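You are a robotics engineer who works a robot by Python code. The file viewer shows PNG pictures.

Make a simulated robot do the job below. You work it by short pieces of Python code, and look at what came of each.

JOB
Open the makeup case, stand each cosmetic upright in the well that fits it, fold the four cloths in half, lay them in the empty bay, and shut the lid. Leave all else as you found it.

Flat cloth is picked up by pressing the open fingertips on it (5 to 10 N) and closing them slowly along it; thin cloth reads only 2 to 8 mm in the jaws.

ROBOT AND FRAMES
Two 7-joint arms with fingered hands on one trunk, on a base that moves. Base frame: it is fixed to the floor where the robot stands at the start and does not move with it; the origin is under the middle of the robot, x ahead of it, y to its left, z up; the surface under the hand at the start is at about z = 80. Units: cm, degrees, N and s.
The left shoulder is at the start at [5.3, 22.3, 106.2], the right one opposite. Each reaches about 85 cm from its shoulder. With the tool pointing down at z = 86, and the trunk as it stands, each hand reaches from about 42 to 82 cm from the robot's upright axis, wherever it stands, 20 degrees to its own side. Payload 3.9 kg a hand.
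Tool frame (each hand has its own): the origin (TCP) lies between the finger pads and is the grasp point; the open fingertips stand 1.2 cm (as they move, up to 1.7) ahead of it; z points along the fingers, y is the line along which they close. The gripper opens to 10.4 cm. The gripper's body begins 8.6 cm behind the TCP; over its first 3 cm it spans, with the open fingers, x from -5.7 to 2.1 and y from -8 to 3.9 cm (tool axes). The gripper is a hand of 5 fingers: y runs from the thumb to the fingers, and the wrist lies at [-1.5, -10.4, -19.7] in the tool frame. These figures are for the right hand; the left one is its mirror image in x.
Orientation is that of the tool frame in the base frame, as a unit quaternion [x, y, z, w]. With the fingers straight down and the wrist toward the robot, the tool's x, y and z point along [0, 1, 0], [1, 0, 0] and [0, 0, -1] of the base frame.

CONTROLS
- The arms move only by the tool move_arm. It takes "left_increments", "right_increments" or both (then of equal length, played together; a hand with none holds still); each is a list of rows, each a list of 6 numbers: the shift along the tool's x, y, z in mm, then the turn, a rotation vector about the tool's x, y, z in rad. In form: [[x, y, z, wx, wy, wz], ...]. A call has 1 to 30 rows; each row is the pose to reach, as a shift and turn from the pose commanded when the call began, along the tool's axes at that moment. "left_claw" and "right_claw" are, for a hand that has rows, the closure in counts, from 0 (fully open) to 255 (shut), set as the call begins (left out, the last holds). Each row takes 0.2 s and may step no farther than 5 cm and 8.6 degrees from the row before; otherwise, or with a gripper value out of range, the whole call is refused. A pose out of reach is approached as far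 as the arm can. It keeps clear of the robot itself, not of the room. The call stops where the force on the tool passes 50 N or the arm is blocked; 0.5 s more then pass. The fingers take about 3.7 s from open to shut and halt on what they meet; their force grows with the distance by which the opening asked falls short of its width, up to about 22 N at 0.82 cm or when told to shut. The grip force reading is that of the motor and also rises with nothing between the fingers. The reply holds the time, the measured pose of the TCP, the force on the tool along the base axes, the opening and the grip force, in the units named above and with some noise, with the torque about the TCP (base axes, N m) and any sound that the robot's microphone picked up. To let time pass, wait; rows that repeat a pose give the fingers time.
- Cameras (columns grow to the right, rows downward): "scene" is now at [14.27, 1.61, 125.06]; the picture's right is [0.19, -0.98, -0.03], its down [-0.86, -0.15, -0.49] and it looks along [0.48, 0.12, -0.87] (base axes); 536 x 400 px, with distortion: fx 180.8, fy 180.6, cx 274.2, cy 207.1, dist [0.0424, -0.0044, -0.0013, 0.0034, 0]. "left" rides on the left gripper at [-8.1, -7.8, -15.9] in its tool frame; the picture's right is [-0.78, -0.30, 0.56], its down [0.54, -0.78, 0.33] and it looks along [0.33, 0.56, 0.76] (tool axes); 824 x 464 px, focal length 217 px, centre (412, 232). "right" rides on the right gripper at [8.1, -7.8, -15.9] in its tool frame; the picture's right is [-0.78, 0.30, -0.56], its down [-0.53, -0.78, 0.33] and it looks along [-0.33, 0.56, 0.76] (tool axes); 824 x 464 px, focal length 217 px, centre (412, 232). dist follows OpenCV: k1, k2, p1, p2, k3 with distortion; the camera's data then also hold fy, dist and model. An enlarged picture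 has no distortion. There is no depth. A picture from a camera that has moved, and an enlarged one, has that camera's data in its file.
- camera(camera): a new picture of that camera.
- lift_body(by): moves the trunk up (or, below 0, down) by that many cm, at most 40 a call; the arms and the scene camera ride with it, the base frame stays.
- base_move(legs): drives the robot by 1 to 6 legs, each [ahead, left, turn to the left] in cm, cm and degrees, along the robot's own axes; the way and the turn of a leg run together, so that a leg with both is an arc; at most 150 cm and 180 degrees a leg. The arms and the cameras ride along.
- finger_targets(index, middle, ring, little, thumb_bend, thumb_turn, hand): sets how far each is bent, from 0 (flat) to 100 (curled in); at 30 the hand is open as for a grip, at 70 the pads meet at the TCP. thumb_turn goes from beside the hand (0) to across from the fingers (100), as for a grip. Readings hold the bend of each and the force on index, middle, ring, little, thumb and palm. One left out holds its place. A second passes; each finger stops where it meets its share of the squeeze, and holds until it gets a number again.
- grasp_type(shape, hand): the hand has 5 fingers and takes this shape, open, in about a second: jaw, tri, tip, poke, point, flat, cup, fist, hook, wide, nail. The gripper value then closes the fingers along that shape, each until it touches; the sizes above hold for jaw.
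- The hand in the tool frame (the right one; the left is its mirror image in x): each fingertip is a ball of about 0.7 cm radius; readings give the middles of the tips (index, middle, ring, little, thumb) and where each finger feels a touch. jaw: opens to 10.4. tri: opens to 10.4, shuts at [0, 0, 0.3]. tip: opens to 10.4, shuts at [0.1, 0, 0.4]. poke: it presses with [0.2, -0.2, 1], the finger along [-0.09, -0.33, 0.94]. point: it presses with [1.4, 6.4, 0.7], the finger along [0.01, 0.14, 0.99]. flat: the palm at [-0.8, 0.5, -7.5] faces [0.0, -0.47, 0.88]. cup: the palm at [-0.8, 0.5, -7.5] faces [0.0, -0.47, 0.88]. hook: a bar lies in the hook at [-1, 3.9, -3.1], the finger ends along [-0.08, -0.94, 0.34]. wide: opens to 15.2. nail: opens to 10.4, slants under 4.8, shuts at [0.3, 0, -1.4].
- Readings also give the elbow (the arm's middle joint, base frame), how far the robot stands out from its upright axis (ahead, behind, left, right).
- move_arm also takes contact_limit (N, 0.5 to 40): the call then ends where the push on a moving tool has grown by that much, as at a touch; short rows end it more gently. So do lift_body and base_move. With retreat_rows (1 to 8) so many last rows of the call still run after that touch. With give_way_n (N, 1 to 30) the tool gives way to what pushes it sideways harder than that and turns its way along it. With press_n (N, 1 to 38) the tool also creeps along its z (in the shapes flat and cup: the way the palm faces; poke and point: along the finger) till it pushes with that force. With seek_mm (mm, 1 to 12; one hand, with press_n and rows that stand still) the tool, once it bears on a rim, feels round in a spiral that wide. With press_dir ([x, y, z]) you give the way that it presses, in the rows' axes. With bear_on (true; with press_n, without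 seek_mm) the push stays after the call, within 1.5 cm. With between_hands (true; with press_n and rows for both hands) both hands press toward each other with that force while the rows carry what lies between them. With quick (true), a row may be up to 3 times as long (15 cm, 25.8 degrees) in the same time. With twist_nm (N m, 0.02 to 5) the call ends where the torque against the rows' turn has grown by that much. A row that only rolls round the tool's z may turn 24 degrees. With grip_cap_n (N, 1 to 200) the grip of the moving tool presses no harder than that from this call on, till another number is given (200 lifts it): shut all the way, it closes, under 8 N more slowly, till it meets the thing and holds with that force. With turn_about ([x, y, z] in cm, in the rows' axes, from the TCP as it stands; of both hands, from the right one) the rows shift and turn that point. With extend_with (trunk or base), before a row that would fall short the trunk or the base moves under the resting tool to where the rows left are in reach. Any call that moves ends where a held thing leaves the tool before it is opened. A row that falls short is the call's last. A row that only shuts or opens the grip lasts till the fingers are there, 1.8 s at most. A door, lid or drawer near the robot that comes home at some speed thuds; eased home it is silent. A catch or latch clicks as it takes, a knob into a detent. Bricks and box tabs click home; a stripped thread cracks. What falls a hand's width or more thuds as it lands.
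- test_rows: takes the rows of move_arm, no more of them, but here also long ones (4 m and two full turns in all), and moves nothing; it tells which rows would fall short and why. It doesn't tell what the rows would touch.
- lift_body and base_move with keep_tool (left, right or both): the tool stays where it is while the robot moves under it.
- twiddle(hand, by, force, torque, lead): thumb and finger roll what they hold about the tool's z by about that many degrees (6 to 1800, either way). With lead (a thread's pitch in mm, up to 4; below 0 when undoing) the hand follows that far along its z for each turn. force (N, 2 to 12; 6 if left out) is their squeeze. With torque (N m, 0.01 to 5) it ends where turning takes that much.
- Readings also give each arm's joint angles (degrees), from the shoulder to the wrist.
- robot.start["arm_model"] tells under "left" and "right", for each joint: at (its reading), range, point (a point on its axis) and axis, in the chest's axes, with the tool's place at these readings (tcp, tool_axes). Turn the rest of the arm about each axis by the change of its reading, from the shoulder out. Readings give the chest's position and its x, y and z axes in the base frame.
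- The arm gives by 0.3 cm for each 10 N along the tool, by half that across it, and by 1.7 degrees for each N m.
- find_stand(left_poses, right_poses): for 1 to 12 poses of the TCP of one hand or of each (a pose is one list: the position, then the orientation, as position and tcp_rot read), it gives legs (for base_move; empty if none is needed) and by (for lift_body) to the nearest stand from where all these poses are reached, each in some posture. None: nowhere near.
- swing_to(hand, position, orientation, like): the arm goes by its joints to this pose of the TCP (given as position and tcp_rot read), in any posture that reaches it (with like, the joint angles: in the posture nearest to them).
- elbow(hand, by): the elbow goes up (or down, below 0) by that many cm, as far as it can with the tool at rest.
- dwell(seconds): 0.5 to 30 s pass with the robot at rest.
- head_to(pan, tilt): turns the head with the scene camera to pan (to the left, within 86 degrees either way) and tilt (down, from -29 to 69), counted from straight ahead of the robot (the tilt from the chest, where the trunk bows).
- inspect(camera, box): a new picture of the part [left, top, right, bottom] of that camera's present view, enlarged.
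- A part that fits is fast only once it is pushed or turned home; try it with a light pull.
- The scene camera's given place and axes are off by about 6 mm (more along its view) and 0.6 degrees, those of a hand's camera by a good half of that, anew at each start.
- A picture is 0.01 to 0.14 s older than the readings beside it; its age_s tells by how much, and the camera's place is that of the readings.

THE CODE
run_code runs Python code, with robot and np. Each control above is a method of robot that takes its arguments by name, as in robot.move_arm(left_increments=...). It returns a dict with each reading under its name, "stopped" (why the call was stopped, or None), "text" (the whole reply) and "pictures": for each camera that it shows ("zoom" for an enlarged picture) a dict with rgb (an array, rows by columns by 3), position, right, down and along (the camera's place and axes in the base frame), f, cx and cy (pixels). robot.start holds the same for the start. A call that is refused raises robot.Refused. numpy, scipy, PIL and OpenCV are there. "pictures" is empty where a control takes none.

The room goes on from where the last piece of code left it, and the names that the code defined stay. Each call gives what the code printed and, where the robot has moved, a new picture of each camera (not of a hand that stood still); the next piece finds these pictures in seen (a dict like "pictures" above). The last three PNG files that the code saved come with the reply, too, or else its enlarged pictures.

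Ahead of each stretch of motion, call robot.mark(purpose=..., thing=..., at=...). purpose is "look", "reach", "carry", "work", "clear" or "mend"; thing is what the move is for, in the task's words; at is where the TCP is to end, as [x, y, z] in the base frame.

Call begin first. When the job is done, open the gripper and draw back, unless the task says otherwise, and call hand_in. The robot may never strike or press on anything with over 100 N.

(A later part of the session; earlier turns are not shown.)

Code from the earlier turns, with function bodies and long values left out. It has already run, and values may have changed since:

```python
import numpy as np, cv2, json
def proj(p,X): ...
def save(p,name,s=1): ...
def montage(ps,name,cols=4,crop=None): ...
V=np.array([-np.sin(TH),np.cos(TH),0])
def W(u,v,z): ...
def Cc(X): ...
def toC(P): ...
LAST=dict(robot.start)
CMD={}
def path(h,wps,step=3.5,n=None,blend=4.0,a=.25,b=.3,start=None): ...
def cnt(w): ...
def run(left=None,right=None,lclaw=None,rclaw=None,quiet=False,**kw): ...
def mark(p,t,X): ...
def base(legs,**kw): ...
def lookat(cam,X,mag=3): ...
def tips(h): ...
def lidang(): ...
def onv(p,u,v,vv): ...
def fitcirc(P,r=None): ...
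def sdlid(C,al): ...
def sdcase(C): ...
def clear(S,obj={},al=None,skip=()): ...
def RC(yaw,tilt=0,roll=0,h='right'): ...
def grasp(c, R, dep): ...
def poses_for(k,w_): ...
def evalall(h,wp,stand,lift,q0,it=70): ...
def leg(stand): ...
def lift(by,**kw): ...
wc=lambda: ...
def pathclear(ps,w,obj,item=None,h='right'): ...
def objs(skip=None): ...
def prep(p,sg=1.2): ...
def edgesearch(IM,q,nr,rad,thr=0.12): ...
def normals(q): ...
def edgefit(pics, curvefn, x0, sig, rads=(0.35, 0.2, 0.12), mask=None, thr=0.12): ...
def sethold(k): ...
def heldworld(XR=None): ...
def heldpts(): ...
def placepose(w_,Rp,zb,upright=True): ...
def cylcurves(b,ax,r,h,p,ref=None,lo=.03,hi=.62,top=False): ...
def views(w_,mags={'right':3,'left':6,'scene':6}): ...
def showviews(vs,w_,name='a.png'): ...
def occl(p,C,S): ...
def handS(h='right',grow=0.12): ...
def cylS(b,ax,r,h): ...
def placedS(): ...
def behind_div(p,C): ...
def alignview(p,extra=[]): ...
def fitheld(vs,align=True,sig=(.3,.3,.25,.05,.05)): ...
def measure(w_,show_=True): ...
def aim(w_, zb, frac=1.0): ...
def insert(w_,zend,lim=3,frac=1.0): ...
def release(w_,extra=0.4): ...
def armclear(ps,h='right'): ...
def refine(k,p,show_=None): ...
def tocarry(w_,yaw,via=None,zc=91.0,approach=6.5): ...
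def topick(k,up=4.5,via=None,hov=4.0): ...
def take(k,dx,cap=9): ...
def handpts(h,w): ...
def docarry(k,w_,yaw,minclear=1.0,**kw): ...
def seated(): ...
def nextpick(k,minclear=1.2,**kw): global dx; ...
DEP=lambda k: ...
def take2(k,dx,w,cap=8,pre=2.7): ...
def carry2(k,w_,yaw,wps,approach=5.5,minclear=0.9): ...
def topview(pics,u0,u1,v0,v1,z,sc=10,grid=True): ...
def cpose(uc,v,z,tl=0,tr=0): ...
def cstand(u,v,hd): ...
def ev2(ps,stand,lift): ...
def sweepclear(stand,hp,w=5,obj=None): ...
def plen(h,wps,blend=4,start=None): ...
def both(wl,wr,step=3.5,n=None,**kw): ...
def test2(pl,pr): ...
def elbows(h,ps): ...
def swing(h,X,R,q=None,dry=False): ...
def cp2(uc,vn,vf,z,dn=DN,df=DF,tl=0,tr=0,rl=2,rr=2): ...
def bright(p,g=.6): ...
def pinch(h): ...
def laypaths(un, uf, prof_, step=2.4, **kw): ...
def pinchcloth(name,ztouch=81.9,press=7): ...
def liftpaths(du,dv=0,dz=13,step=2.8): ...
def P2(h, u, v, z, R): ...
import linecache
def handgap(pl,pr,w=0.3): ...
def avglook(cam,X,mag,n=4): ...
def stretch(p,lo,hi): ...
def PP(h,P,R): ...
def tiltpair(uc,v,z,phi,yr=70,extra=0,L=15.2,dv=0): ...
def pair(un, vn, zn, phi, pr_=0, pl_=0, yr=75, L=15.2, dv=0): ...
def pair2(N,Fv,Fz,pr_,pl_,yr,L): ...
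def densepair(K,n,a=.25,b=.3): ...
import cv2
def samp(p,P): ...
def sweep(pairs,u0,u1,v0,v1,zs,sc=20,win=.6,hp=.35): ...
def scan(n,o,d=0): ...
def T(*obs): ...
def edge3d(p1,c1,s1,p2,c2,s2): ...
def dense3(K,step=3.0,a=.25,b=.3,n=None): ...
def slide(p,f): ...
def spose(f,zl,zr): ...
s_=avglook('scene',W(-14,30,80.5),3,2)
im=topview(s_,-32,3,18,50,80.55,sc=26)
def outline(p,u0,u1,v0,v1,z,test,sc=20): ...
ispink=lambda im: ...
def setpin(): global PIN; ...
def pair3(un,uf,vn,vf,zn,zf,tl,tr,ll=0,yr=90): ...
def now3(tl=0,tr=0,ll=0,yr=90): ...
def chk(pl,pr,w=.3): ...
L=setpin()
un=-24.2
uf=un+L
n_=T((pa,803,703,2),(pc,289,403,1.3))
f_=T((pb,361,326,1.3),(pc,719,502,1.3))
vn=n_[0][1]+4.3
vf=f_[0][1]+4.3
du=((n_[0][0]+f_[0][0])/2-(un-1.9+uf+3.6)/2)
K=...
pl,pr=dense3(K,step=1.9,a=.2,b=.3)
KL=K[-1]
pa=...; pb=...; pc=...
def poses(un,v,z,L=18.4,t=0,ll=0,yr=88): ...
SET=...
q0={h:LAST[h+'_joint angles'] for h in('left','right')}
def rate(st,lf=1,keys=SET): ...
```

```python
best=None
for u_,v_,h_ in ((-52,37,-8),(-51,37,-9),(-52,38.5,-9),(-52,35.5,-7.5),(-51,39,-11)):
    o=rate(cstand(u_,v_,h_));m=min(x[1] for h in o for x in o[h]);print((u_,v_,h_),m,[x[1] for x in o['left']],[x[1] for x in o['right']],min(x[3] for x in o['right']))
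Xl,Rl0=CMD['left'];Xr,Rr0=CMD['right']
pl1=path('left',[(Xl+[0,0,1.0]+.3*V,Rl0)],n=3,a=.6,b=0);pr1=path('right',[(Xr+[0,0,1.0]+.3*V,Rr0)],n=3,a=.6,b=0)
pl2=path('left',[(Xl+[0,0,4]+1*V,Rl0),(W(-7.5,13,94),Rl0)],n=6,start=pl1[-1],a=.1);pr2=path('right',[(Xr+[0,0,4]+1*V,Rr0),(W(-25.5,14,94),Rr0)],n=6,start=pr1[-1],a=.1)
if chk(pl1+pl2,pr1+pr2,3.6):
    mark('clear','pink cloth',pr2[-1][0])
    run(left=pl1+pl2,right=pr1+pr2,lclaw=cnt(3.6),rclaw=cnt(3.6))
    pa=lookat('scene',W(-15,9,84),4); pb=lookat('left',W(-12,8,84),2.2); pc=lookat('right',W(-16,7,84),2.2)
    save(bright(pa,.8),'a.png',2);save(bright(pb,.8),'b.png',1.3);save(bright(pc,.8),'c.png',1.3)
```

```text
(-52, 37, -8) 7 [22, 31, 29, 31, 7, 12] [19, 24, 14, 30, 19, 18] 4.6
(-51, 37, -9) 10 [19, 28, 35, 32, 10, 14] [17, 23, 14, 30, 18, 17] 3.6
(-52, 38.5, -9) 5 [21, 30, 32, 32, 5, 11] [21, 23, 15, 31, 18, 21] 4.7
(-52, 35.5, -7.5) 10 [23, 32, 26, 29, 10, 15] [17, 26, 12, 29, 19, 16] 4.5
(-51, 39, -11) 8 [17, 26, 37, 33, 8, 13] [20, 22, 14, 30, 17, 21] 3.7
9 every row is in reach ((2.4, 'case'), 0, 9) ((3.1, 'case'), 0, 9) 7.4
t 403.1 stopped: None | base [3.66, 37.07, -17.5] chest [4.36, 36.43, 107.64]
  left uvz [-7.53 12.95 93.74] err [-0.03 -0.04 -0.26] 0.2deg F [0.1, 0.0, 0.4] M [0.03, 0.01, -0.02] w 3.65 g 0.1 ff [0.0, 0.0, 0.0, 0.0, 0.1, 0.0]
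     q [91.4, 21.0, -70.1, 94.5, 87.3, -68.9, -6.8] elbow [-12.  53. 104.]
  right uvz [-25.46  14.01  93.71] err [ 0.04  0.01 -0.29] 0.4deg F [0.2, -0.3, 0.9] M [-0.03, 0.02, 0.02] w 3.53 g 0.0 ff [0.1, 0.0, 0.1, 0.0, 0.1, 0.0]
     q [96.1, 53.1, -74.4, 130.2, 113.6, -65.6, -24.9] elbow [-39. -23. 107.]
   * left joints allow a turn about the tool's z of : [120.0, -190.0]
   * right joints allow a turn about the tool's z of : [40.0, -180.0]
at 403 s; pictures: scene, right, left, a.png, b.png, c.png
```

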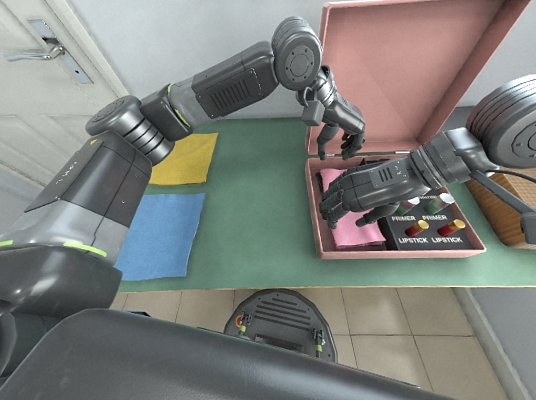

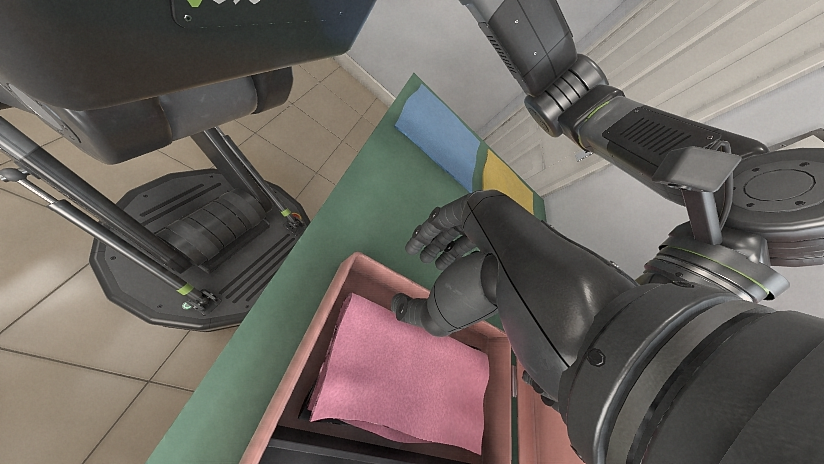

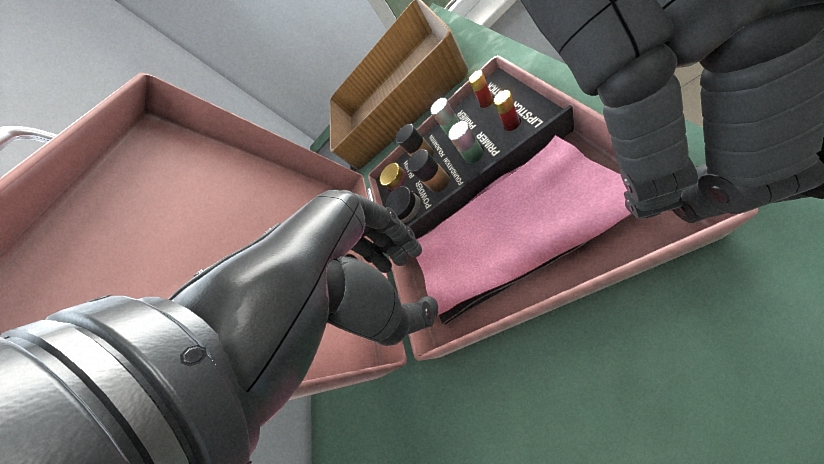

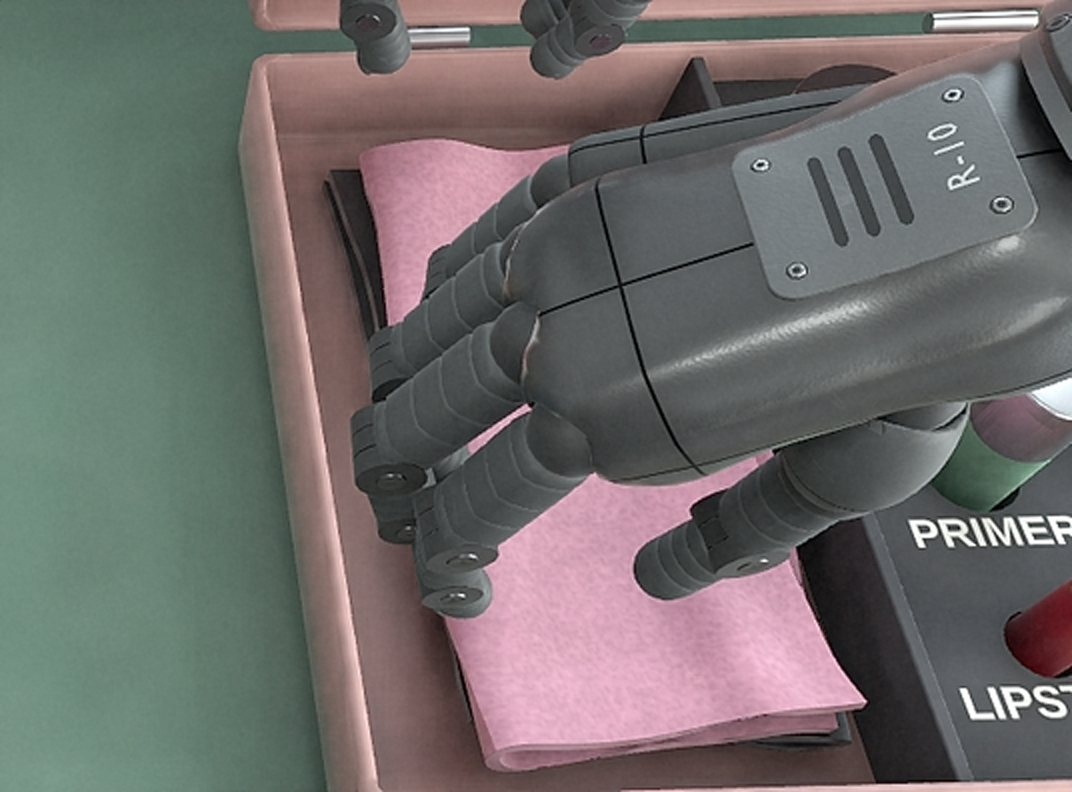

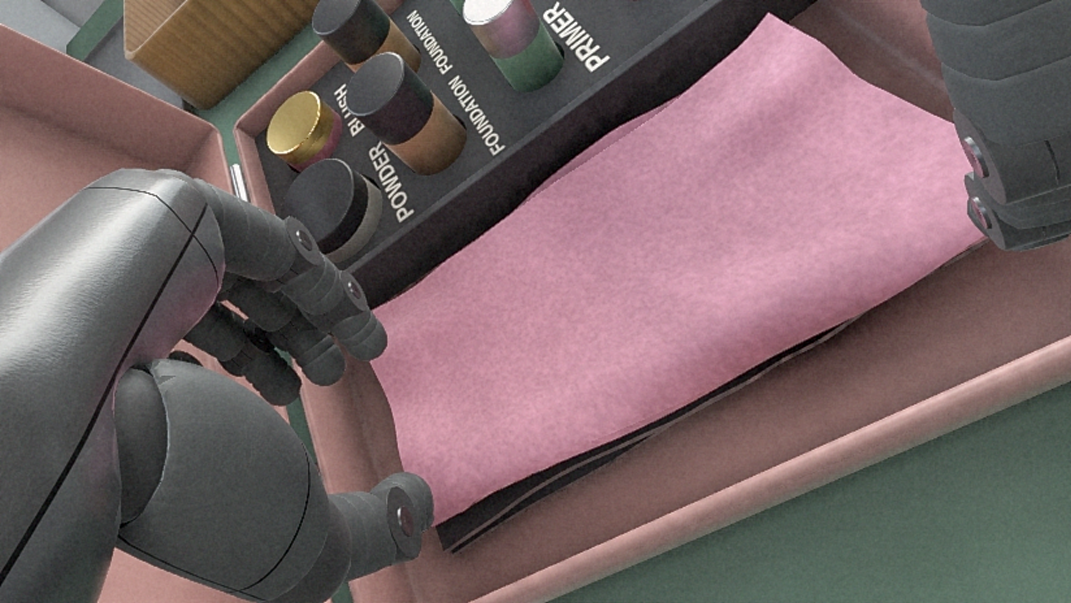

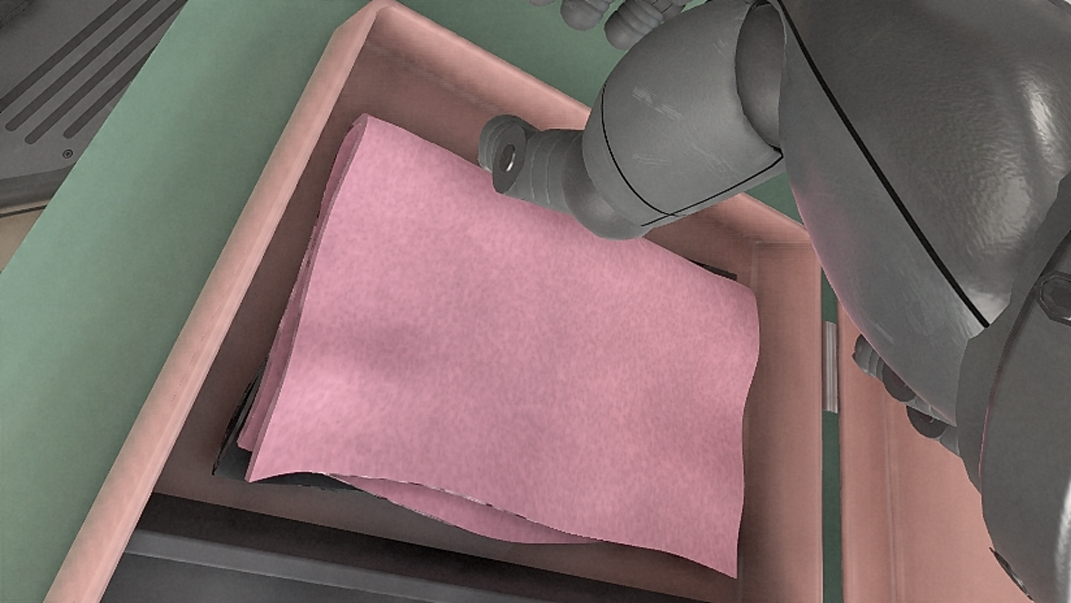

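```python
SB=cstand(-52,36,-9)
print(leg(SB),sweepclear(SB,{h:CMD[h] for h in CMD},w=3.6))
mark('reach','blue cloth',W(-30.2,53,82))
base([leg(SB)])
print(Cc([*LAST['robot x, y, heading'][:2],0]))
s_=avglook('scene',W(-8,58,80.5),1.8,2);s_['rgb']=s_['rgb'].astype(np.uint8)
im=topview(s_,-36,24,44,78,80.55,sc=15);cv2.imwrite('a.png',im[...,::-1])
```

```text
Traceback (most recent call last):
  File "code163", line 2, in <module>
    print(leg(SB),sweepclear(SB,{h:CMD[h] for h in CMD},w=3.6))
                  ~~~~~~~~~~^^^^^^^^^^^^^^^^^^^^^^^^^^^^^^^^^^
  File "code82", line 17, in sweepclear
    for s_ in sweep(stand):
              ~~~~~^^^^^^^
TypeError: sweep() missing 5 required positional arguments: 'u0', 'u1', 'v0', 'v1', and 'zs'
at 403 s; pictures: none, as the robot has not moved
```

```python
src=''.join(linecache.getlines('code82'));i=src.find('def sweep(');j=src.find('\ndef ',i+5)
if i<0:
    for k_ in range(1,100):
        s__=''.join(linecache.getlines('code%d'%k_))
        if 'def sweep(' in s__: src=s__;i=src.find('def sweep(');j=src.find('\ndef ',i+5)
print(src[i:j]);exec(src[i:j])
res=sweepclear(SB,{h:CMD[h] for h in CMD},w=3.6);print(leg(SB),res)
if min(v[0][0] for v in res[0].values())>2:
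    mark('reach','blue cloth',W(-30.2,53,82))
    base([leg(SB)])
    print(Cc([*LAST['robot x, y, heading'][:2],0]))
    s_=avglook('scene',W(-8,58,80.5),1.8,2);s_['rgb']=s_['rgb'].astype(np.uint8)
    im=topview(s_,-36,24,44,78,80.55,sc=15);cv2.imwrite('a.png',im[...,::-1])
```

```text
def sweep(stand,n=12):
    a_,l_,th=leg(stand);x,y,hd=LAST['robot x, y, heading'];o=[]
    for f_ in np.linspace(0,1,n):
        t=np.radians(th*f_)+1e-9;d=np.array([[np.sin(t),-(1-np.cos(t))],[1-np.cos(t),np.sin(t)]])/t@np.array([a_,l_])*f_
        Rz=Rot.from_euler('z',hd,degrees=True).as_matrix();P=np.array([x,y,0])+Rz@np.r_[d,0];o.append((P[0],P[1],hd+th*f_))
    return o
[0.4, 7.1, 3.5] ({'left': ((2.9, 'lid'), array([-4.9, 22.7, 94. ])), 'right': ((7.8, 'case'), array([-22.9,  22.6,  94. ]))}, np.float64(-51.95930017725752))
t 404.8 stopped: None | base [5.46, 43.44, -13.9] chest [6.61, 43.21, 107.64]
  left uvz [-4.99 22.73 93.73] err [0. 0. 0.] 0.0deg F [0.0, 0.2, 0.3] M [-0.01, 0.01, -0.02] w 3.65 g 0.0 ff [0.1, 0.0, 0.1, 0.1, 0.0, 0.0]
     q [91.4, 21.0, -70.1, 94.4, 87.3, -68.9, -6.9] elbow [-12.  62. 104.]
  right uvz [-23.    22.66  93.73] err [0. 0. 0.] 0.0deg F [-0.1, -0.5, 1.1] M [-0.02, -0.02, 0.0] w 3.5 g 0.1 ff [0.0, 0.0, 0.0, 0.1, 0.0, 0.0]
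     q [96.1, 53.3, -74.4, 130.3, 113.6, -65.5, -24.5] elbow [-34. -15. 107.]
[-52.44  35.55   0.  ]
at 405 s; pictures: scene, right, left, a.png
```

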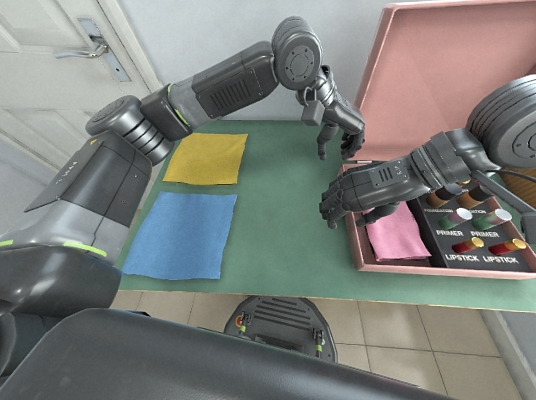

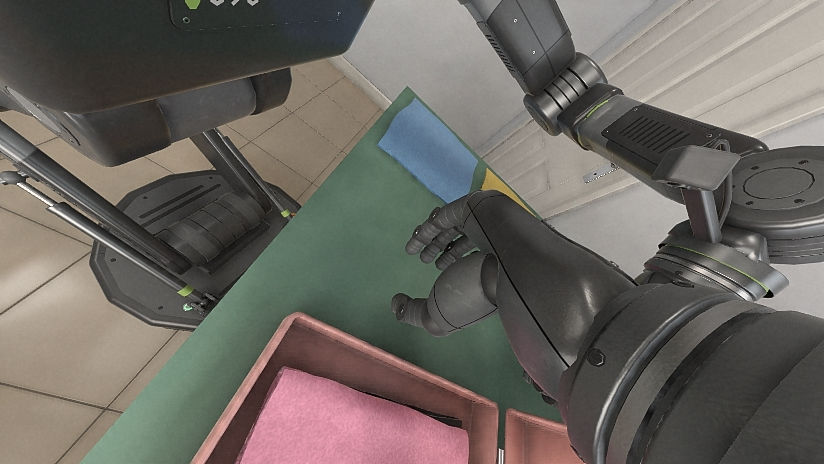

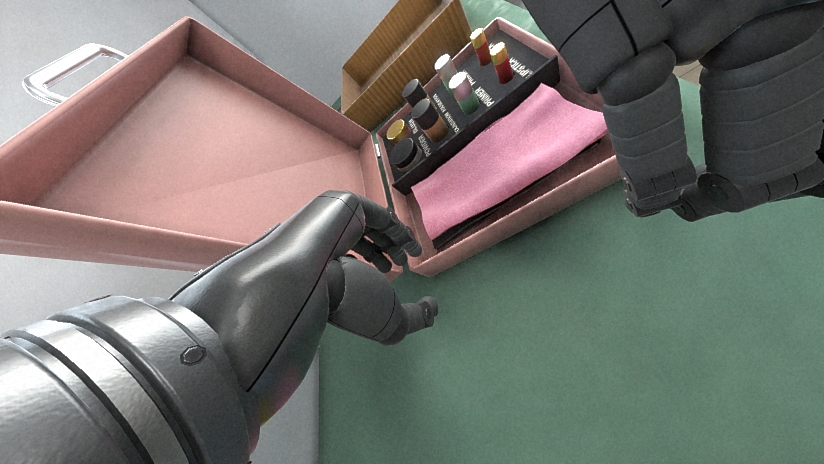

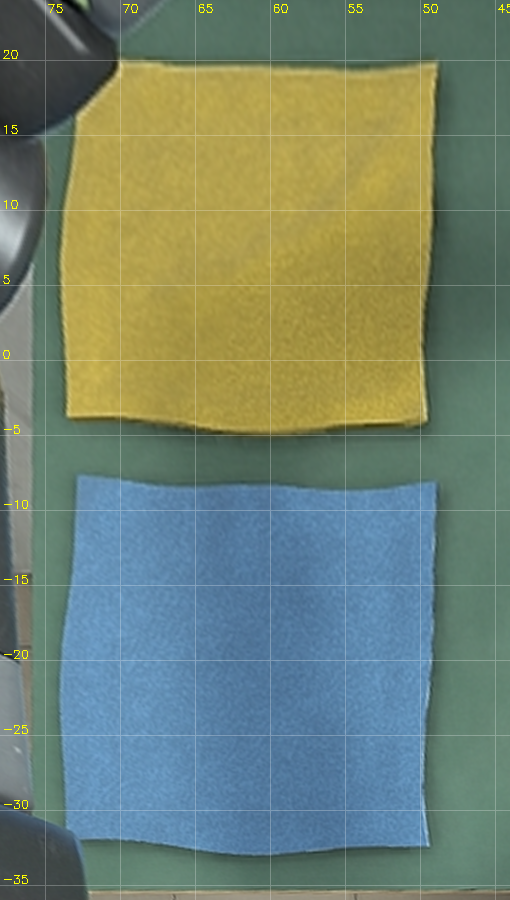

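```python
gl=(W(-11.75,52.2,83.1),RC(-90,0,2,'left'));gr=(W(-30.25,52.8,83.1),RC(90,0,2,'right'))
pl,pr=both([(W(-10.8,48,89),gl[1]),gl],[(W(-29.2,48.5,89),gr[1]),gr],step=3.6,blend=5)
print(elbows('right',pr),elbows('left',pl))
if chk(pl,pr,3.6):
    mark('reach','blue cloth',gr[0]-[0,0,1.5])
    run(left=pl,right=pr)
    print(toC(tips('left'))[[0,1,2,4]],toC(tips('right'))[[0,1,2,4]])
    pb=lookat('left',W(-11.7,52,81),3); pc=lookat('right',W(-30,52,81),3)
    for p_,h in ((pb,'left'),(pc,'right')):
        p_['rgb']=np.ascontiguousarray(p_['rgb'])
        for t_ in tips(h)[[0,1,2,4]]:
            x,y=proj(p_,[t_[0],t_[1],80.55])[0];cv2.circle(p_['rgb'],(int(x),int(y)),4,(255,0,0),-1)
    montage([bright(pb,.8),bright(pc,.8)],'b.png',2)
```

```text
((13.3, 'case'), np.float64(0.0)) ((15.8, 'table'), np.float64(0.0))
13 every row is in reach ((1.4, 'table'), 12, 13) ((1.4, 'table'), 12, 13) 7.6
t 408.6 stopped: None | base [5.46, 43.43, -13.9] chest [6.62, 43.58, 107.65]
  left uvz [-11.7   52.18  82.97] err [ 0.05 -0.03 -0.13] 0.4deg F [0.0, 0.1, 0.3] M [0.0, 0.01, 0.0] w 3.65 g 0.1 ff [0.1, 0.1, 0.1, 0.0, 0.0, 0.0]
     q [65.9, 74.4, -62.9, 121.0, 106.5, -60.2, -43.5] elbow [-30.  86. 102.]
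  right uvz [-30.2   52.78  83.04] err [ 0.04 -0.03 -0.06] 0.2deg F [0.3, -0.3, 1.4] M [-0.07, 0.03, 0.02] w 3.5 g 0.1 ff [0.1, 0.1, 0.0, 0.0, 0.0, 0.0]
     q [87.2, -5.3, -92.4, 116.9, 62.8, -58.2, 27.5] elbow [-19.  13. 101.]
   * left joints allow a turn about the tool's z of : [170.0, -70.0]
   * right joints allow a turn about the tool's z of : [40.0, -90.0]
[[-12.35  49.71  82.61]
 [-10.66  49.68  82.6 ]
 [ -9.    49.72  83.07]
 [-11.65  54.8   82.56]] [[-30.86  55.3   82.73]
 [-29.04  55.28  82.81]
 [-27.36  55.27  83.15]
 [-30.19  50.21  82.65]]
at 409 s; pictures: scene, right, left, b.png
```

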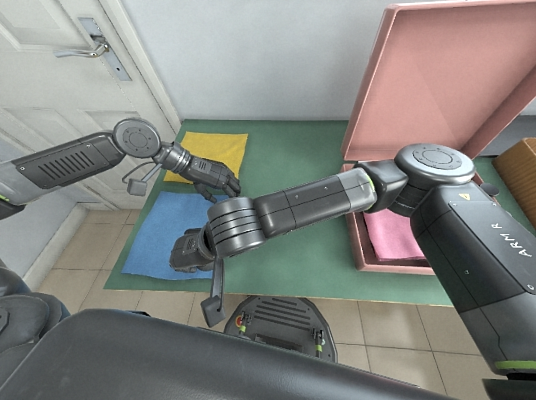

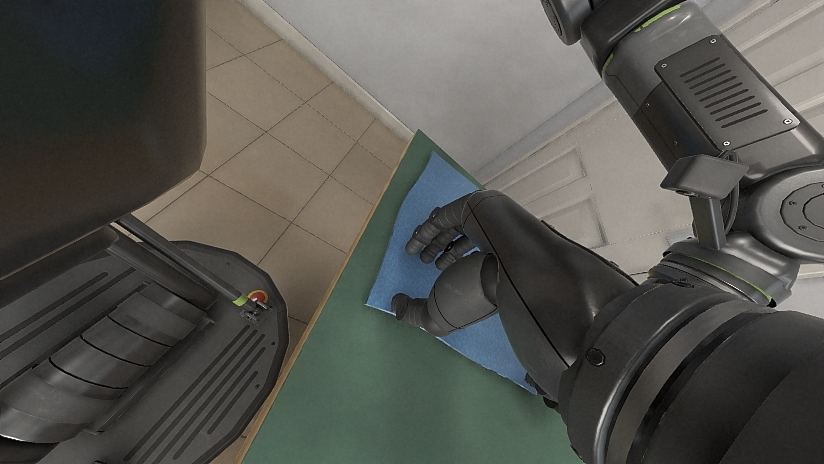

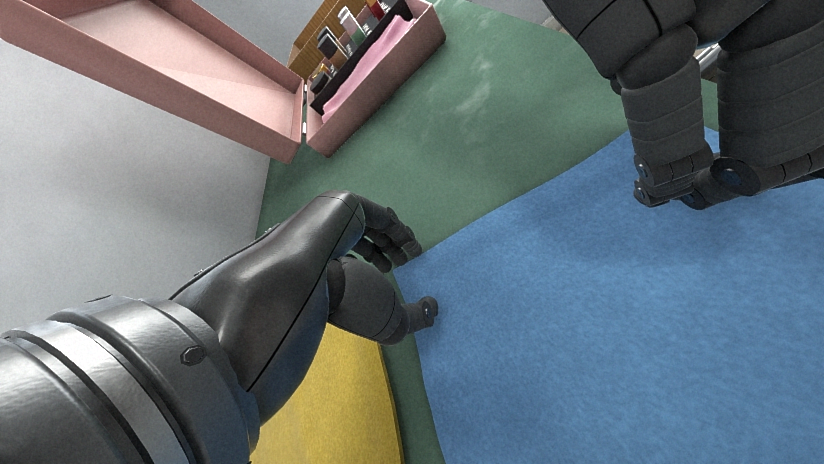

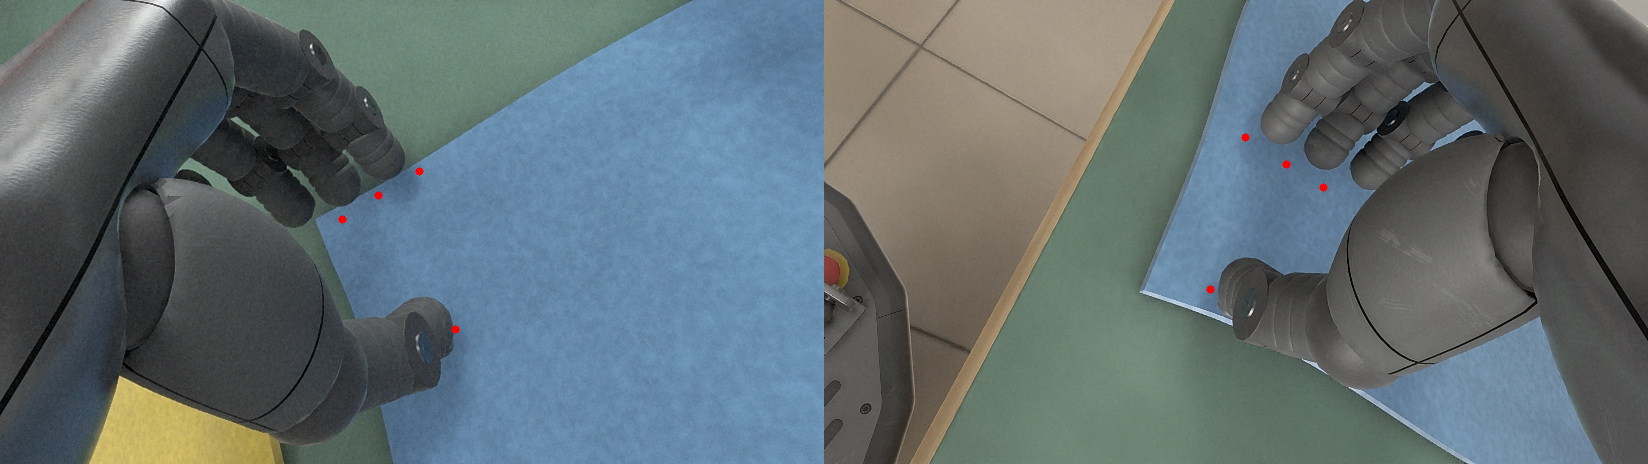

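```python
pinchcloth('blue cloth',ztouch=81.7,press=6)
```

```text
pressed [-0.3, 0.1, 5.6] [1.1, -1.2, 5.5] [[-12.4   49.72  81.12]
 [-10.71  49.69  81.12]
 [-11.7   54.81  81.08]] [[-30.86  55.34  81.15]
 [-29.04  55.32  81.23]
 [-30.23  50.14  81.07]]
t 414.9 stopped: None | base [5.46, 43.43, -13.9] chest [6.56, 43.6, 107.61]
  left uvz [-11.78  52.22  81.46] err [0. 0. 0.] 0.0deg F [-0.5, 2.0, 6.2] M [0.12, -0.02, 0.01] w 0.0 g 7.2 ff [0.1, 0.1, 0.0, 0.0, 0.0, 0.0]
     q [64.2, 74.2, -63.7, 120.6, 105.1, -58.5, -44.5] elbow [-30.  86. 102.]
  right uvz [-30.21  52.88  81.53] err [0. 0. 0.] 0.0deg F [1.1, -0.2, 5.9] M [-0.1, 0.04, 0.03] w 0.0 g 7.1 ff [0.1, 0.0, 0.0, 0.0, 0.1, 0.1]
     q [82.0, -5.0, -92.0, 116.2, 59.8, -60.5, 25.0] elbow [-19.  13.  98.]
   * left_mean force : [-0.72, 1.69, 6.0]
   * right_mean force : [1.13, -0.28, 5.91]
   * left joints allow a turn about the tool's z of : [170.0, -70.0]
   * right joints allow a turn about the tool's z of : [40.0, -90.0]
[[-12.35  52.21  81.14]
 [-10.66  52.25  81.19]
 [-11.8   53.95  81.13]] [[-30.95  53.42  81.07]
 [-29.08  53.55  81.02]
 [-30.2   51.79  81.12]]
at 415 s; pictures: scene, right, left, a.png
```

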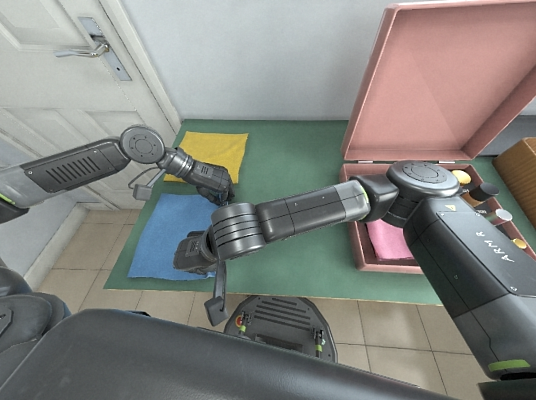

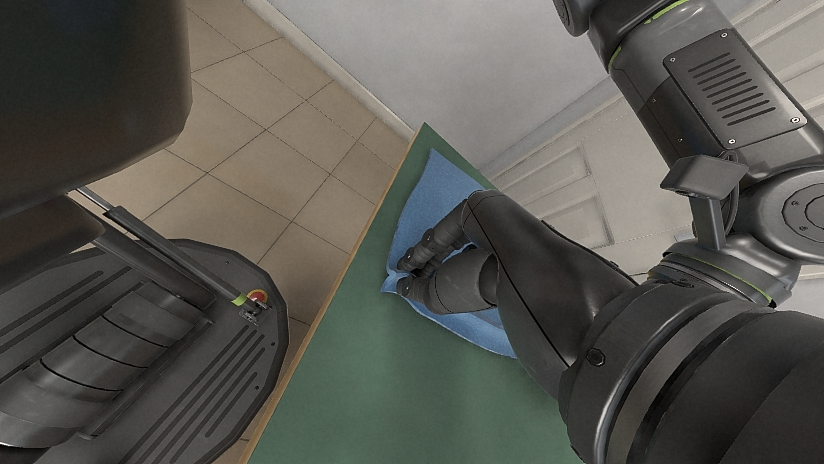

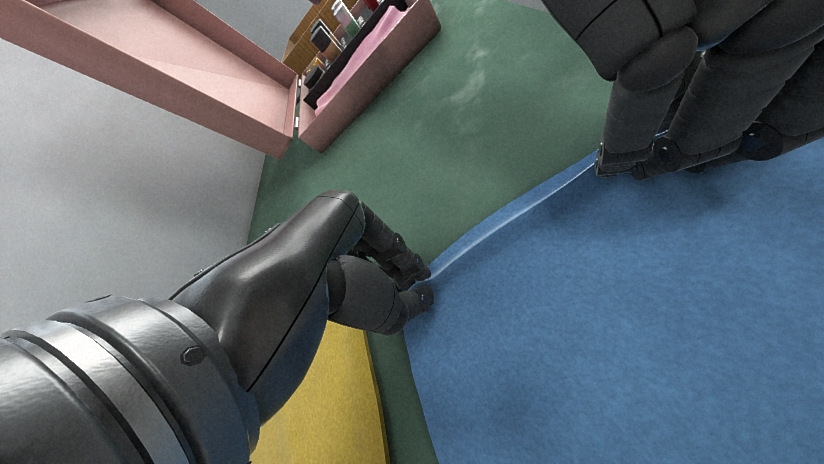

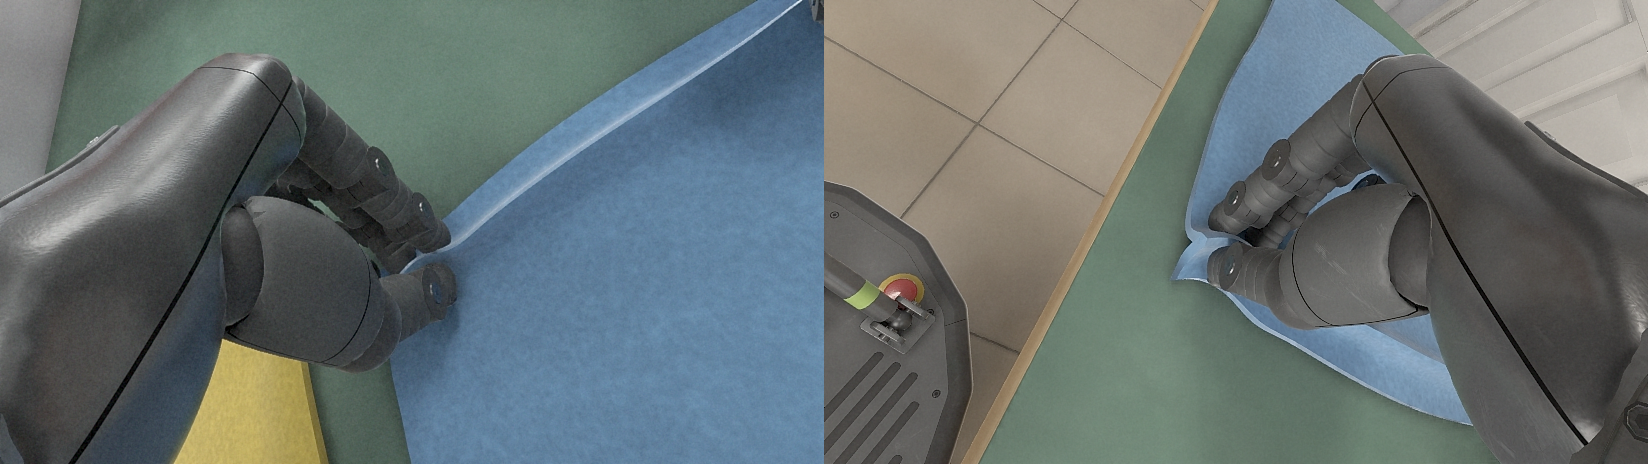

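```python
L=setpin();k0=now3();print(L,k0)
un=-24.2;uf=un+L
K=[k0,(k0[0]+.1,k0[0]+.1+L,52,52.3,88,88,1,1,0,89),(-28.5,-28.5+L,45.5,45.5,99,99,7,7,2,87),(-25,-25+L,31,31,107,107,12,12,5,84),(un,uf,16,16,108.2,108.2,12,12,5,84),(un,uf,3.5,3.5,106.8,106.8,12,12,5,84)]
pl,pr=dense3(K,step=3.4,a=.25,b=.35);KL=K[-1]
print(elbows('right',pr),elbows('left',pl))
if chk(pl,pr):
    mark('carry','blue cloth',pr[-1][0])
    run(left=pl,right=pr,lclaw=255,rclaw=255,grip_cap_n=14)
    pa=lookat('scene',W(-15,5,92),2.6); pb=lookat('left',W(-14,4,94),1.4); pc=lookat('right',W(-16,4,92),1.6)
    save(bright(pa,.7),'a.png',2);save(bright(pb,.7),'b.png',1.3);save(bright(pc,.7),'c.png',1.3)
```

```text
18.459768994365366 (-30.110554301328246, -11.656463355055289, 52.63809834710096, 53.09159998821885, 81.08412660227569, 81.14685565075254, 0.0, 0.0, 0.0, 90.0)
((8.4, 'case'), np.float64(0.0)) ((10.8, 'lid'), np.float64(0.0))
25 every row is in reach ((0.5, 'table'), 0, 25) ((0.6, 'table'), 0, 25) 8.4
t 420.4 stopped: None | base [5.46, 43.43, -13.9] chest [6.54, 43.08, 107.6]
  left uvz [ -5.7    2.48 107.08] err [ 0.18 -0.25 -0.19] 0.5deg F [-1.6, 0.4, 0.2] M [0.0, 0.02, 0.02] w 0.0 g 13.9 ff [0.1, 0.0, 0.1, 0.0, 0.2, 0.0]
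     q [113.1, -8.6, -79.3, 56.1, 107.8, -54.7, -18.1] elbow [-15.  45. 116.]
  right uvz [-24.31   3.43 107.08] err [-0.05 -0.21 -0.21] 0.3deg F [1.6, -0.5, 1.4] M [-0.13, 0.0, 0.03] w 0.0 g 14.0 ff [0.0, 0.1, 0.1, 0.0, 0.1, 0.1]
     q [74.5, 74.1, -28.2, 109.1, 139.7, -95.3, -41.3] elbow [-46. -19. 105.]
   * left joints allow a turn about the tool's z of : [20.0, -70.0]
   * right joints allow a turn about the tool's z of : [230.0, -50.0]
at 421 s; pictures: scene, right, left, a.png, b.png, c.png
```

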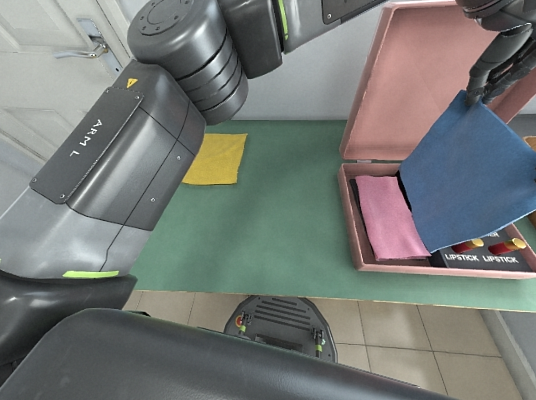

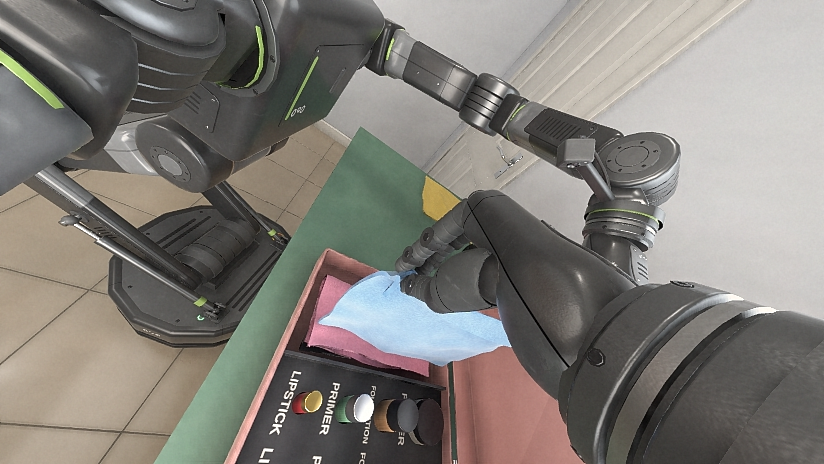

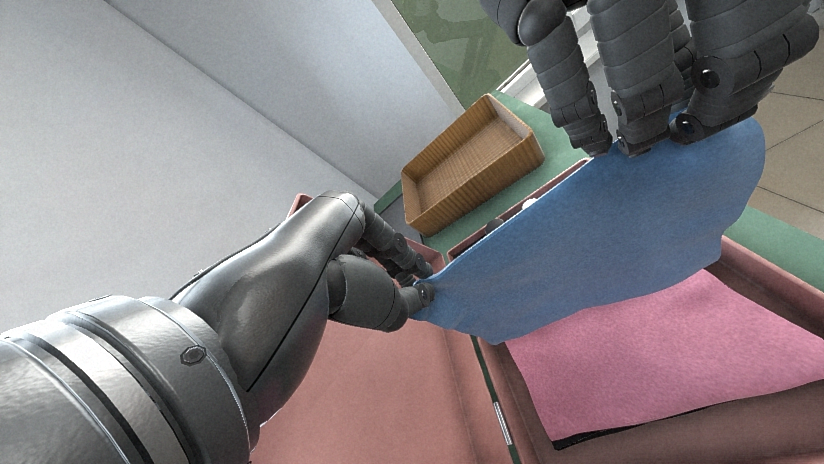

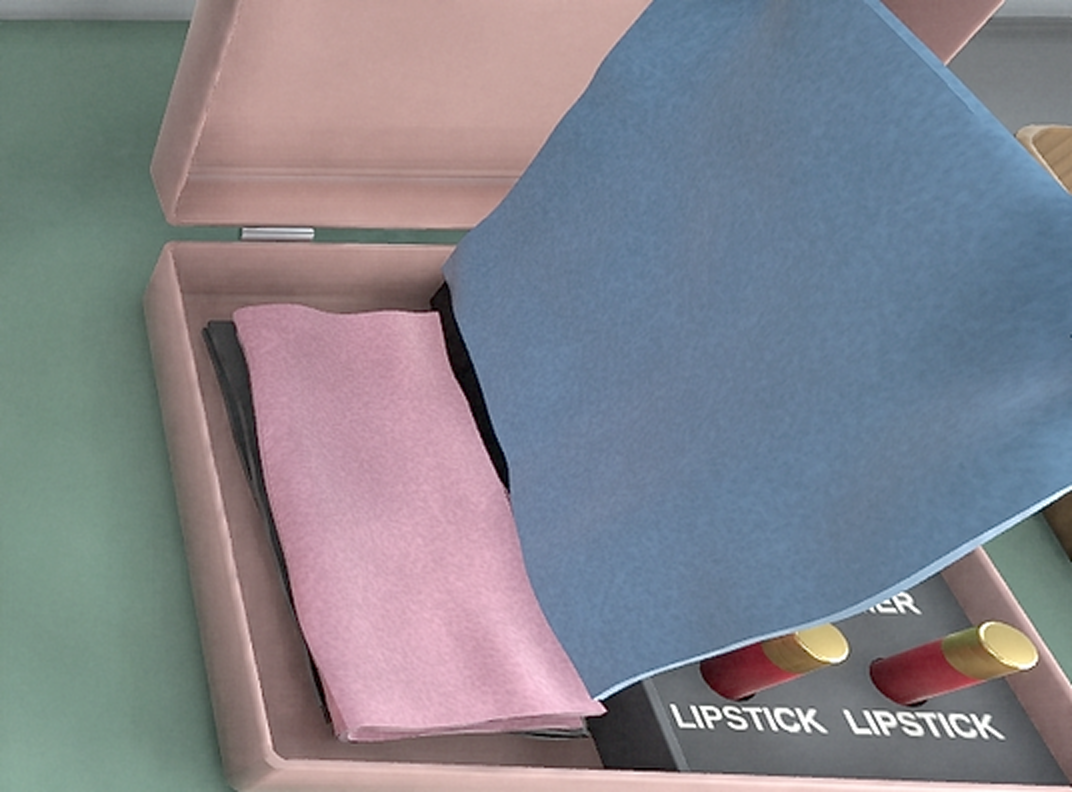

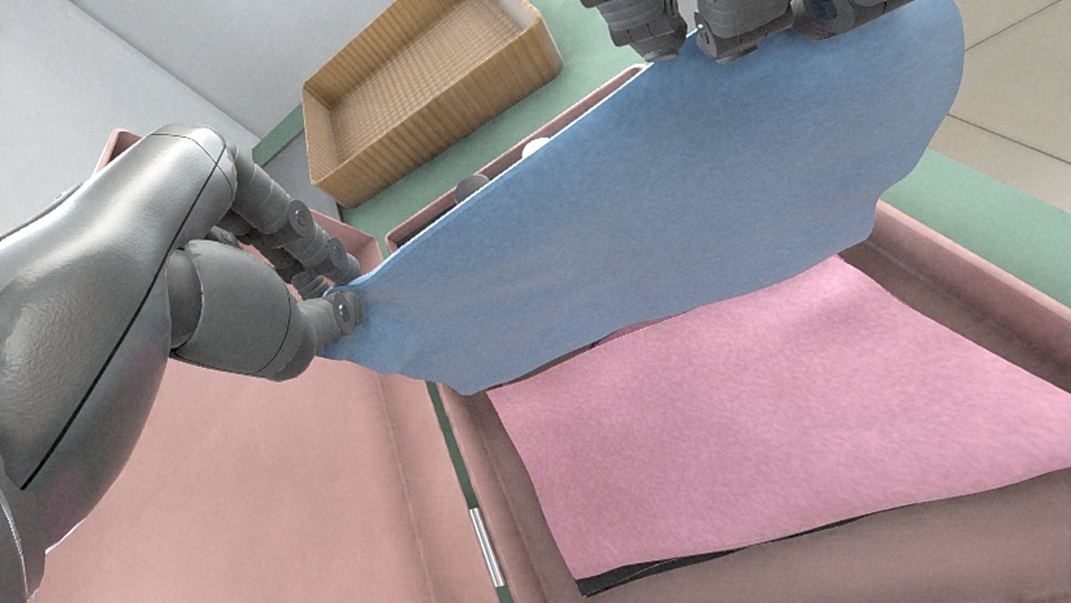

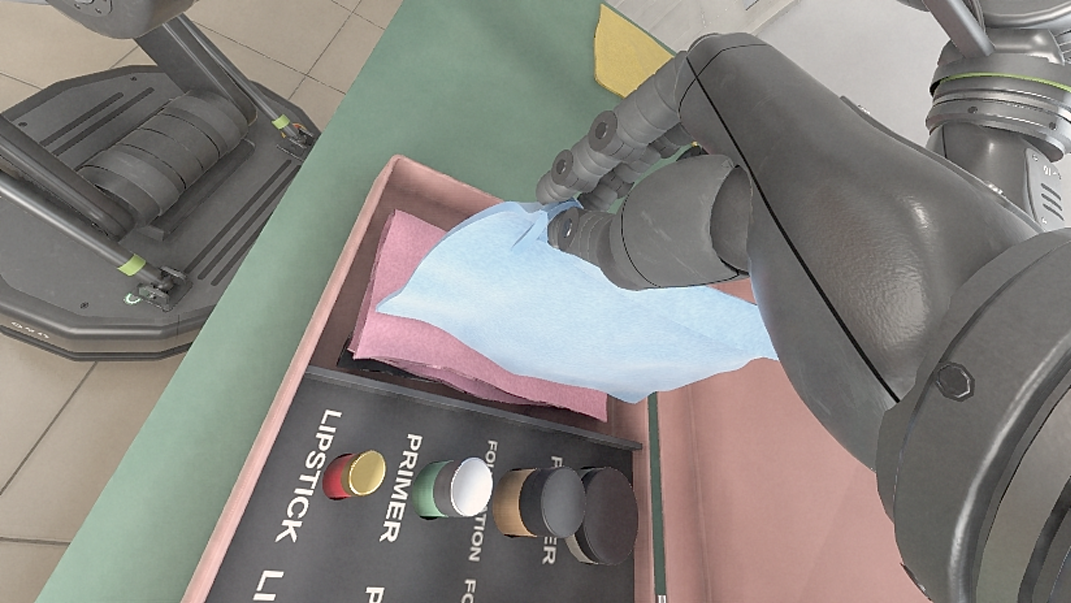

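```python
print('near bottom',T((pa,595,700,2),(pc,376,308,1.3)),T((pa,595,700,2),(pb,868,238,1.3)))
print('far bottom',T((pa,443,270,2),(pb,466,394,1.3)),T((pa,443,270,2),(pc,634,403,1.3)))
print(Cc(pinch('left')),Cc(pinch('right')))
print('pink near corner',T((pa,604,712,2),(pc,354,357,1.3)),'far',T((pa,438,313,2),(pc,606,421,1.3)),T((pa,438,313,2),(pb,487,392,1.3)),'fold near',T((pa,342,733,2),(pc,396,210,1.3)),'fold far',T((pa,235,312,2),(pb,577,579,1.3)))
```

```text
near bottom (array([-26.15,   4.  ,  86.55]), [0.11, 0.11]) (array([-26.4 ,   4.07,  86.8 ]), [0.13, 0.13])
far bottom (array([-1.6 ,  2.54, 85.42]), [0.01, 0.01]) (array([-1.84,  2.84, 85.92]), [0.17, 0.17])
[ -5.72   3.14 106.57] [-24.19   3.36 106.59]
pink near corner (array([-25.75,   1.5 ,  83.61]), [0.1, 0.1]) far (array([-2.43,  1.68, 82.89]), [0.1, 0.1]) (array([-2.75,  2.21, 83.29]), [0.23, 0.23]) fold near (array([-26.9 ,  13.08,  83.37]), [0.23, 0.23]) fold far (array([-3.37, 13.85, 83.85]), [0.21, 0.21])
at 421 s; pictures: none, as the robot has not moved
```

```python
un=-24.35;uf=un+L-.15
K=[KL,(un,uf,2.3,2.9,105.2,105.5,11,11,5,84),(un,uf,5.7,6.2,103.5,103.9,9,9,5,84),(un,uf,8.9,9.3,100.5,100.9,6,6,4,85),(un,uf,12.0,12.3,96.2,96.5,3,3,4,86)]
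pl,pr=dense3(K,step=2.0,a=.2,b=.2);KL=K[-1]
if chk(pl,pr):
    mark('work','blue cloth',pr[-1][0])
    run(left=pl,right=pr)
    pa=lookat('scene',W(-15,9,86),3.6); pb=lookat('left',W(-14,9,86),1.6); pc=lookat('right',W(-16,6,85),2)
    save(bright(pa,.7),'a.png',2);save(bright(pb,.7),'b.png',1.3);save(bright(pc,.8),'c.png',1.3)
```

```text
10 every row is in reach ((4.6, 'lid'), 9, 10) ((11.1, 'case'), 9, 10) 8.1
t 425.8 stopped: None | base [5.46, 43.43, -13.9] chest [6.57, 43.17, 107.7]
  left uvz [-5.99 11.44 96.69] err [ 0.19 -0.02 -0.16] 0.6deg F [-0.4, 0.2, 0.4] M [0.01, 0.05, -0.02] w 0.0 g 14.0 ff [0.0, 0.0, 0.0, 0.1, 0.0, 0.0]
     q [108.7, 6.0, -89.5, 78.6, 103.6, -51.2, -10.6] elbow [-12.  53. 113.]
  right uvz [-24.49  12.2   96.45] err [-0.05 -0.02 -0.21] 0.3deg F [0.9, -0.4, 1.3] M [-0.05, 0.03, 0.04] w 0.0 g 13.7 ff [0.0, 0.0, 0.0, 0.0, 0.0, 0.1]
     q [67.1, 67.7, -36.0, 128.5, 121.5, -82.3, -33.6] elbow [-43. -18. 102.]
   * left joints allow a turn about the tool's z of : [60.0, -110.0]
   * right joints allow a turn about the tool's z of : [40.0, -160.0]
at 427 s; pictures: scene, right, left, a.png, b.png, c.png
```

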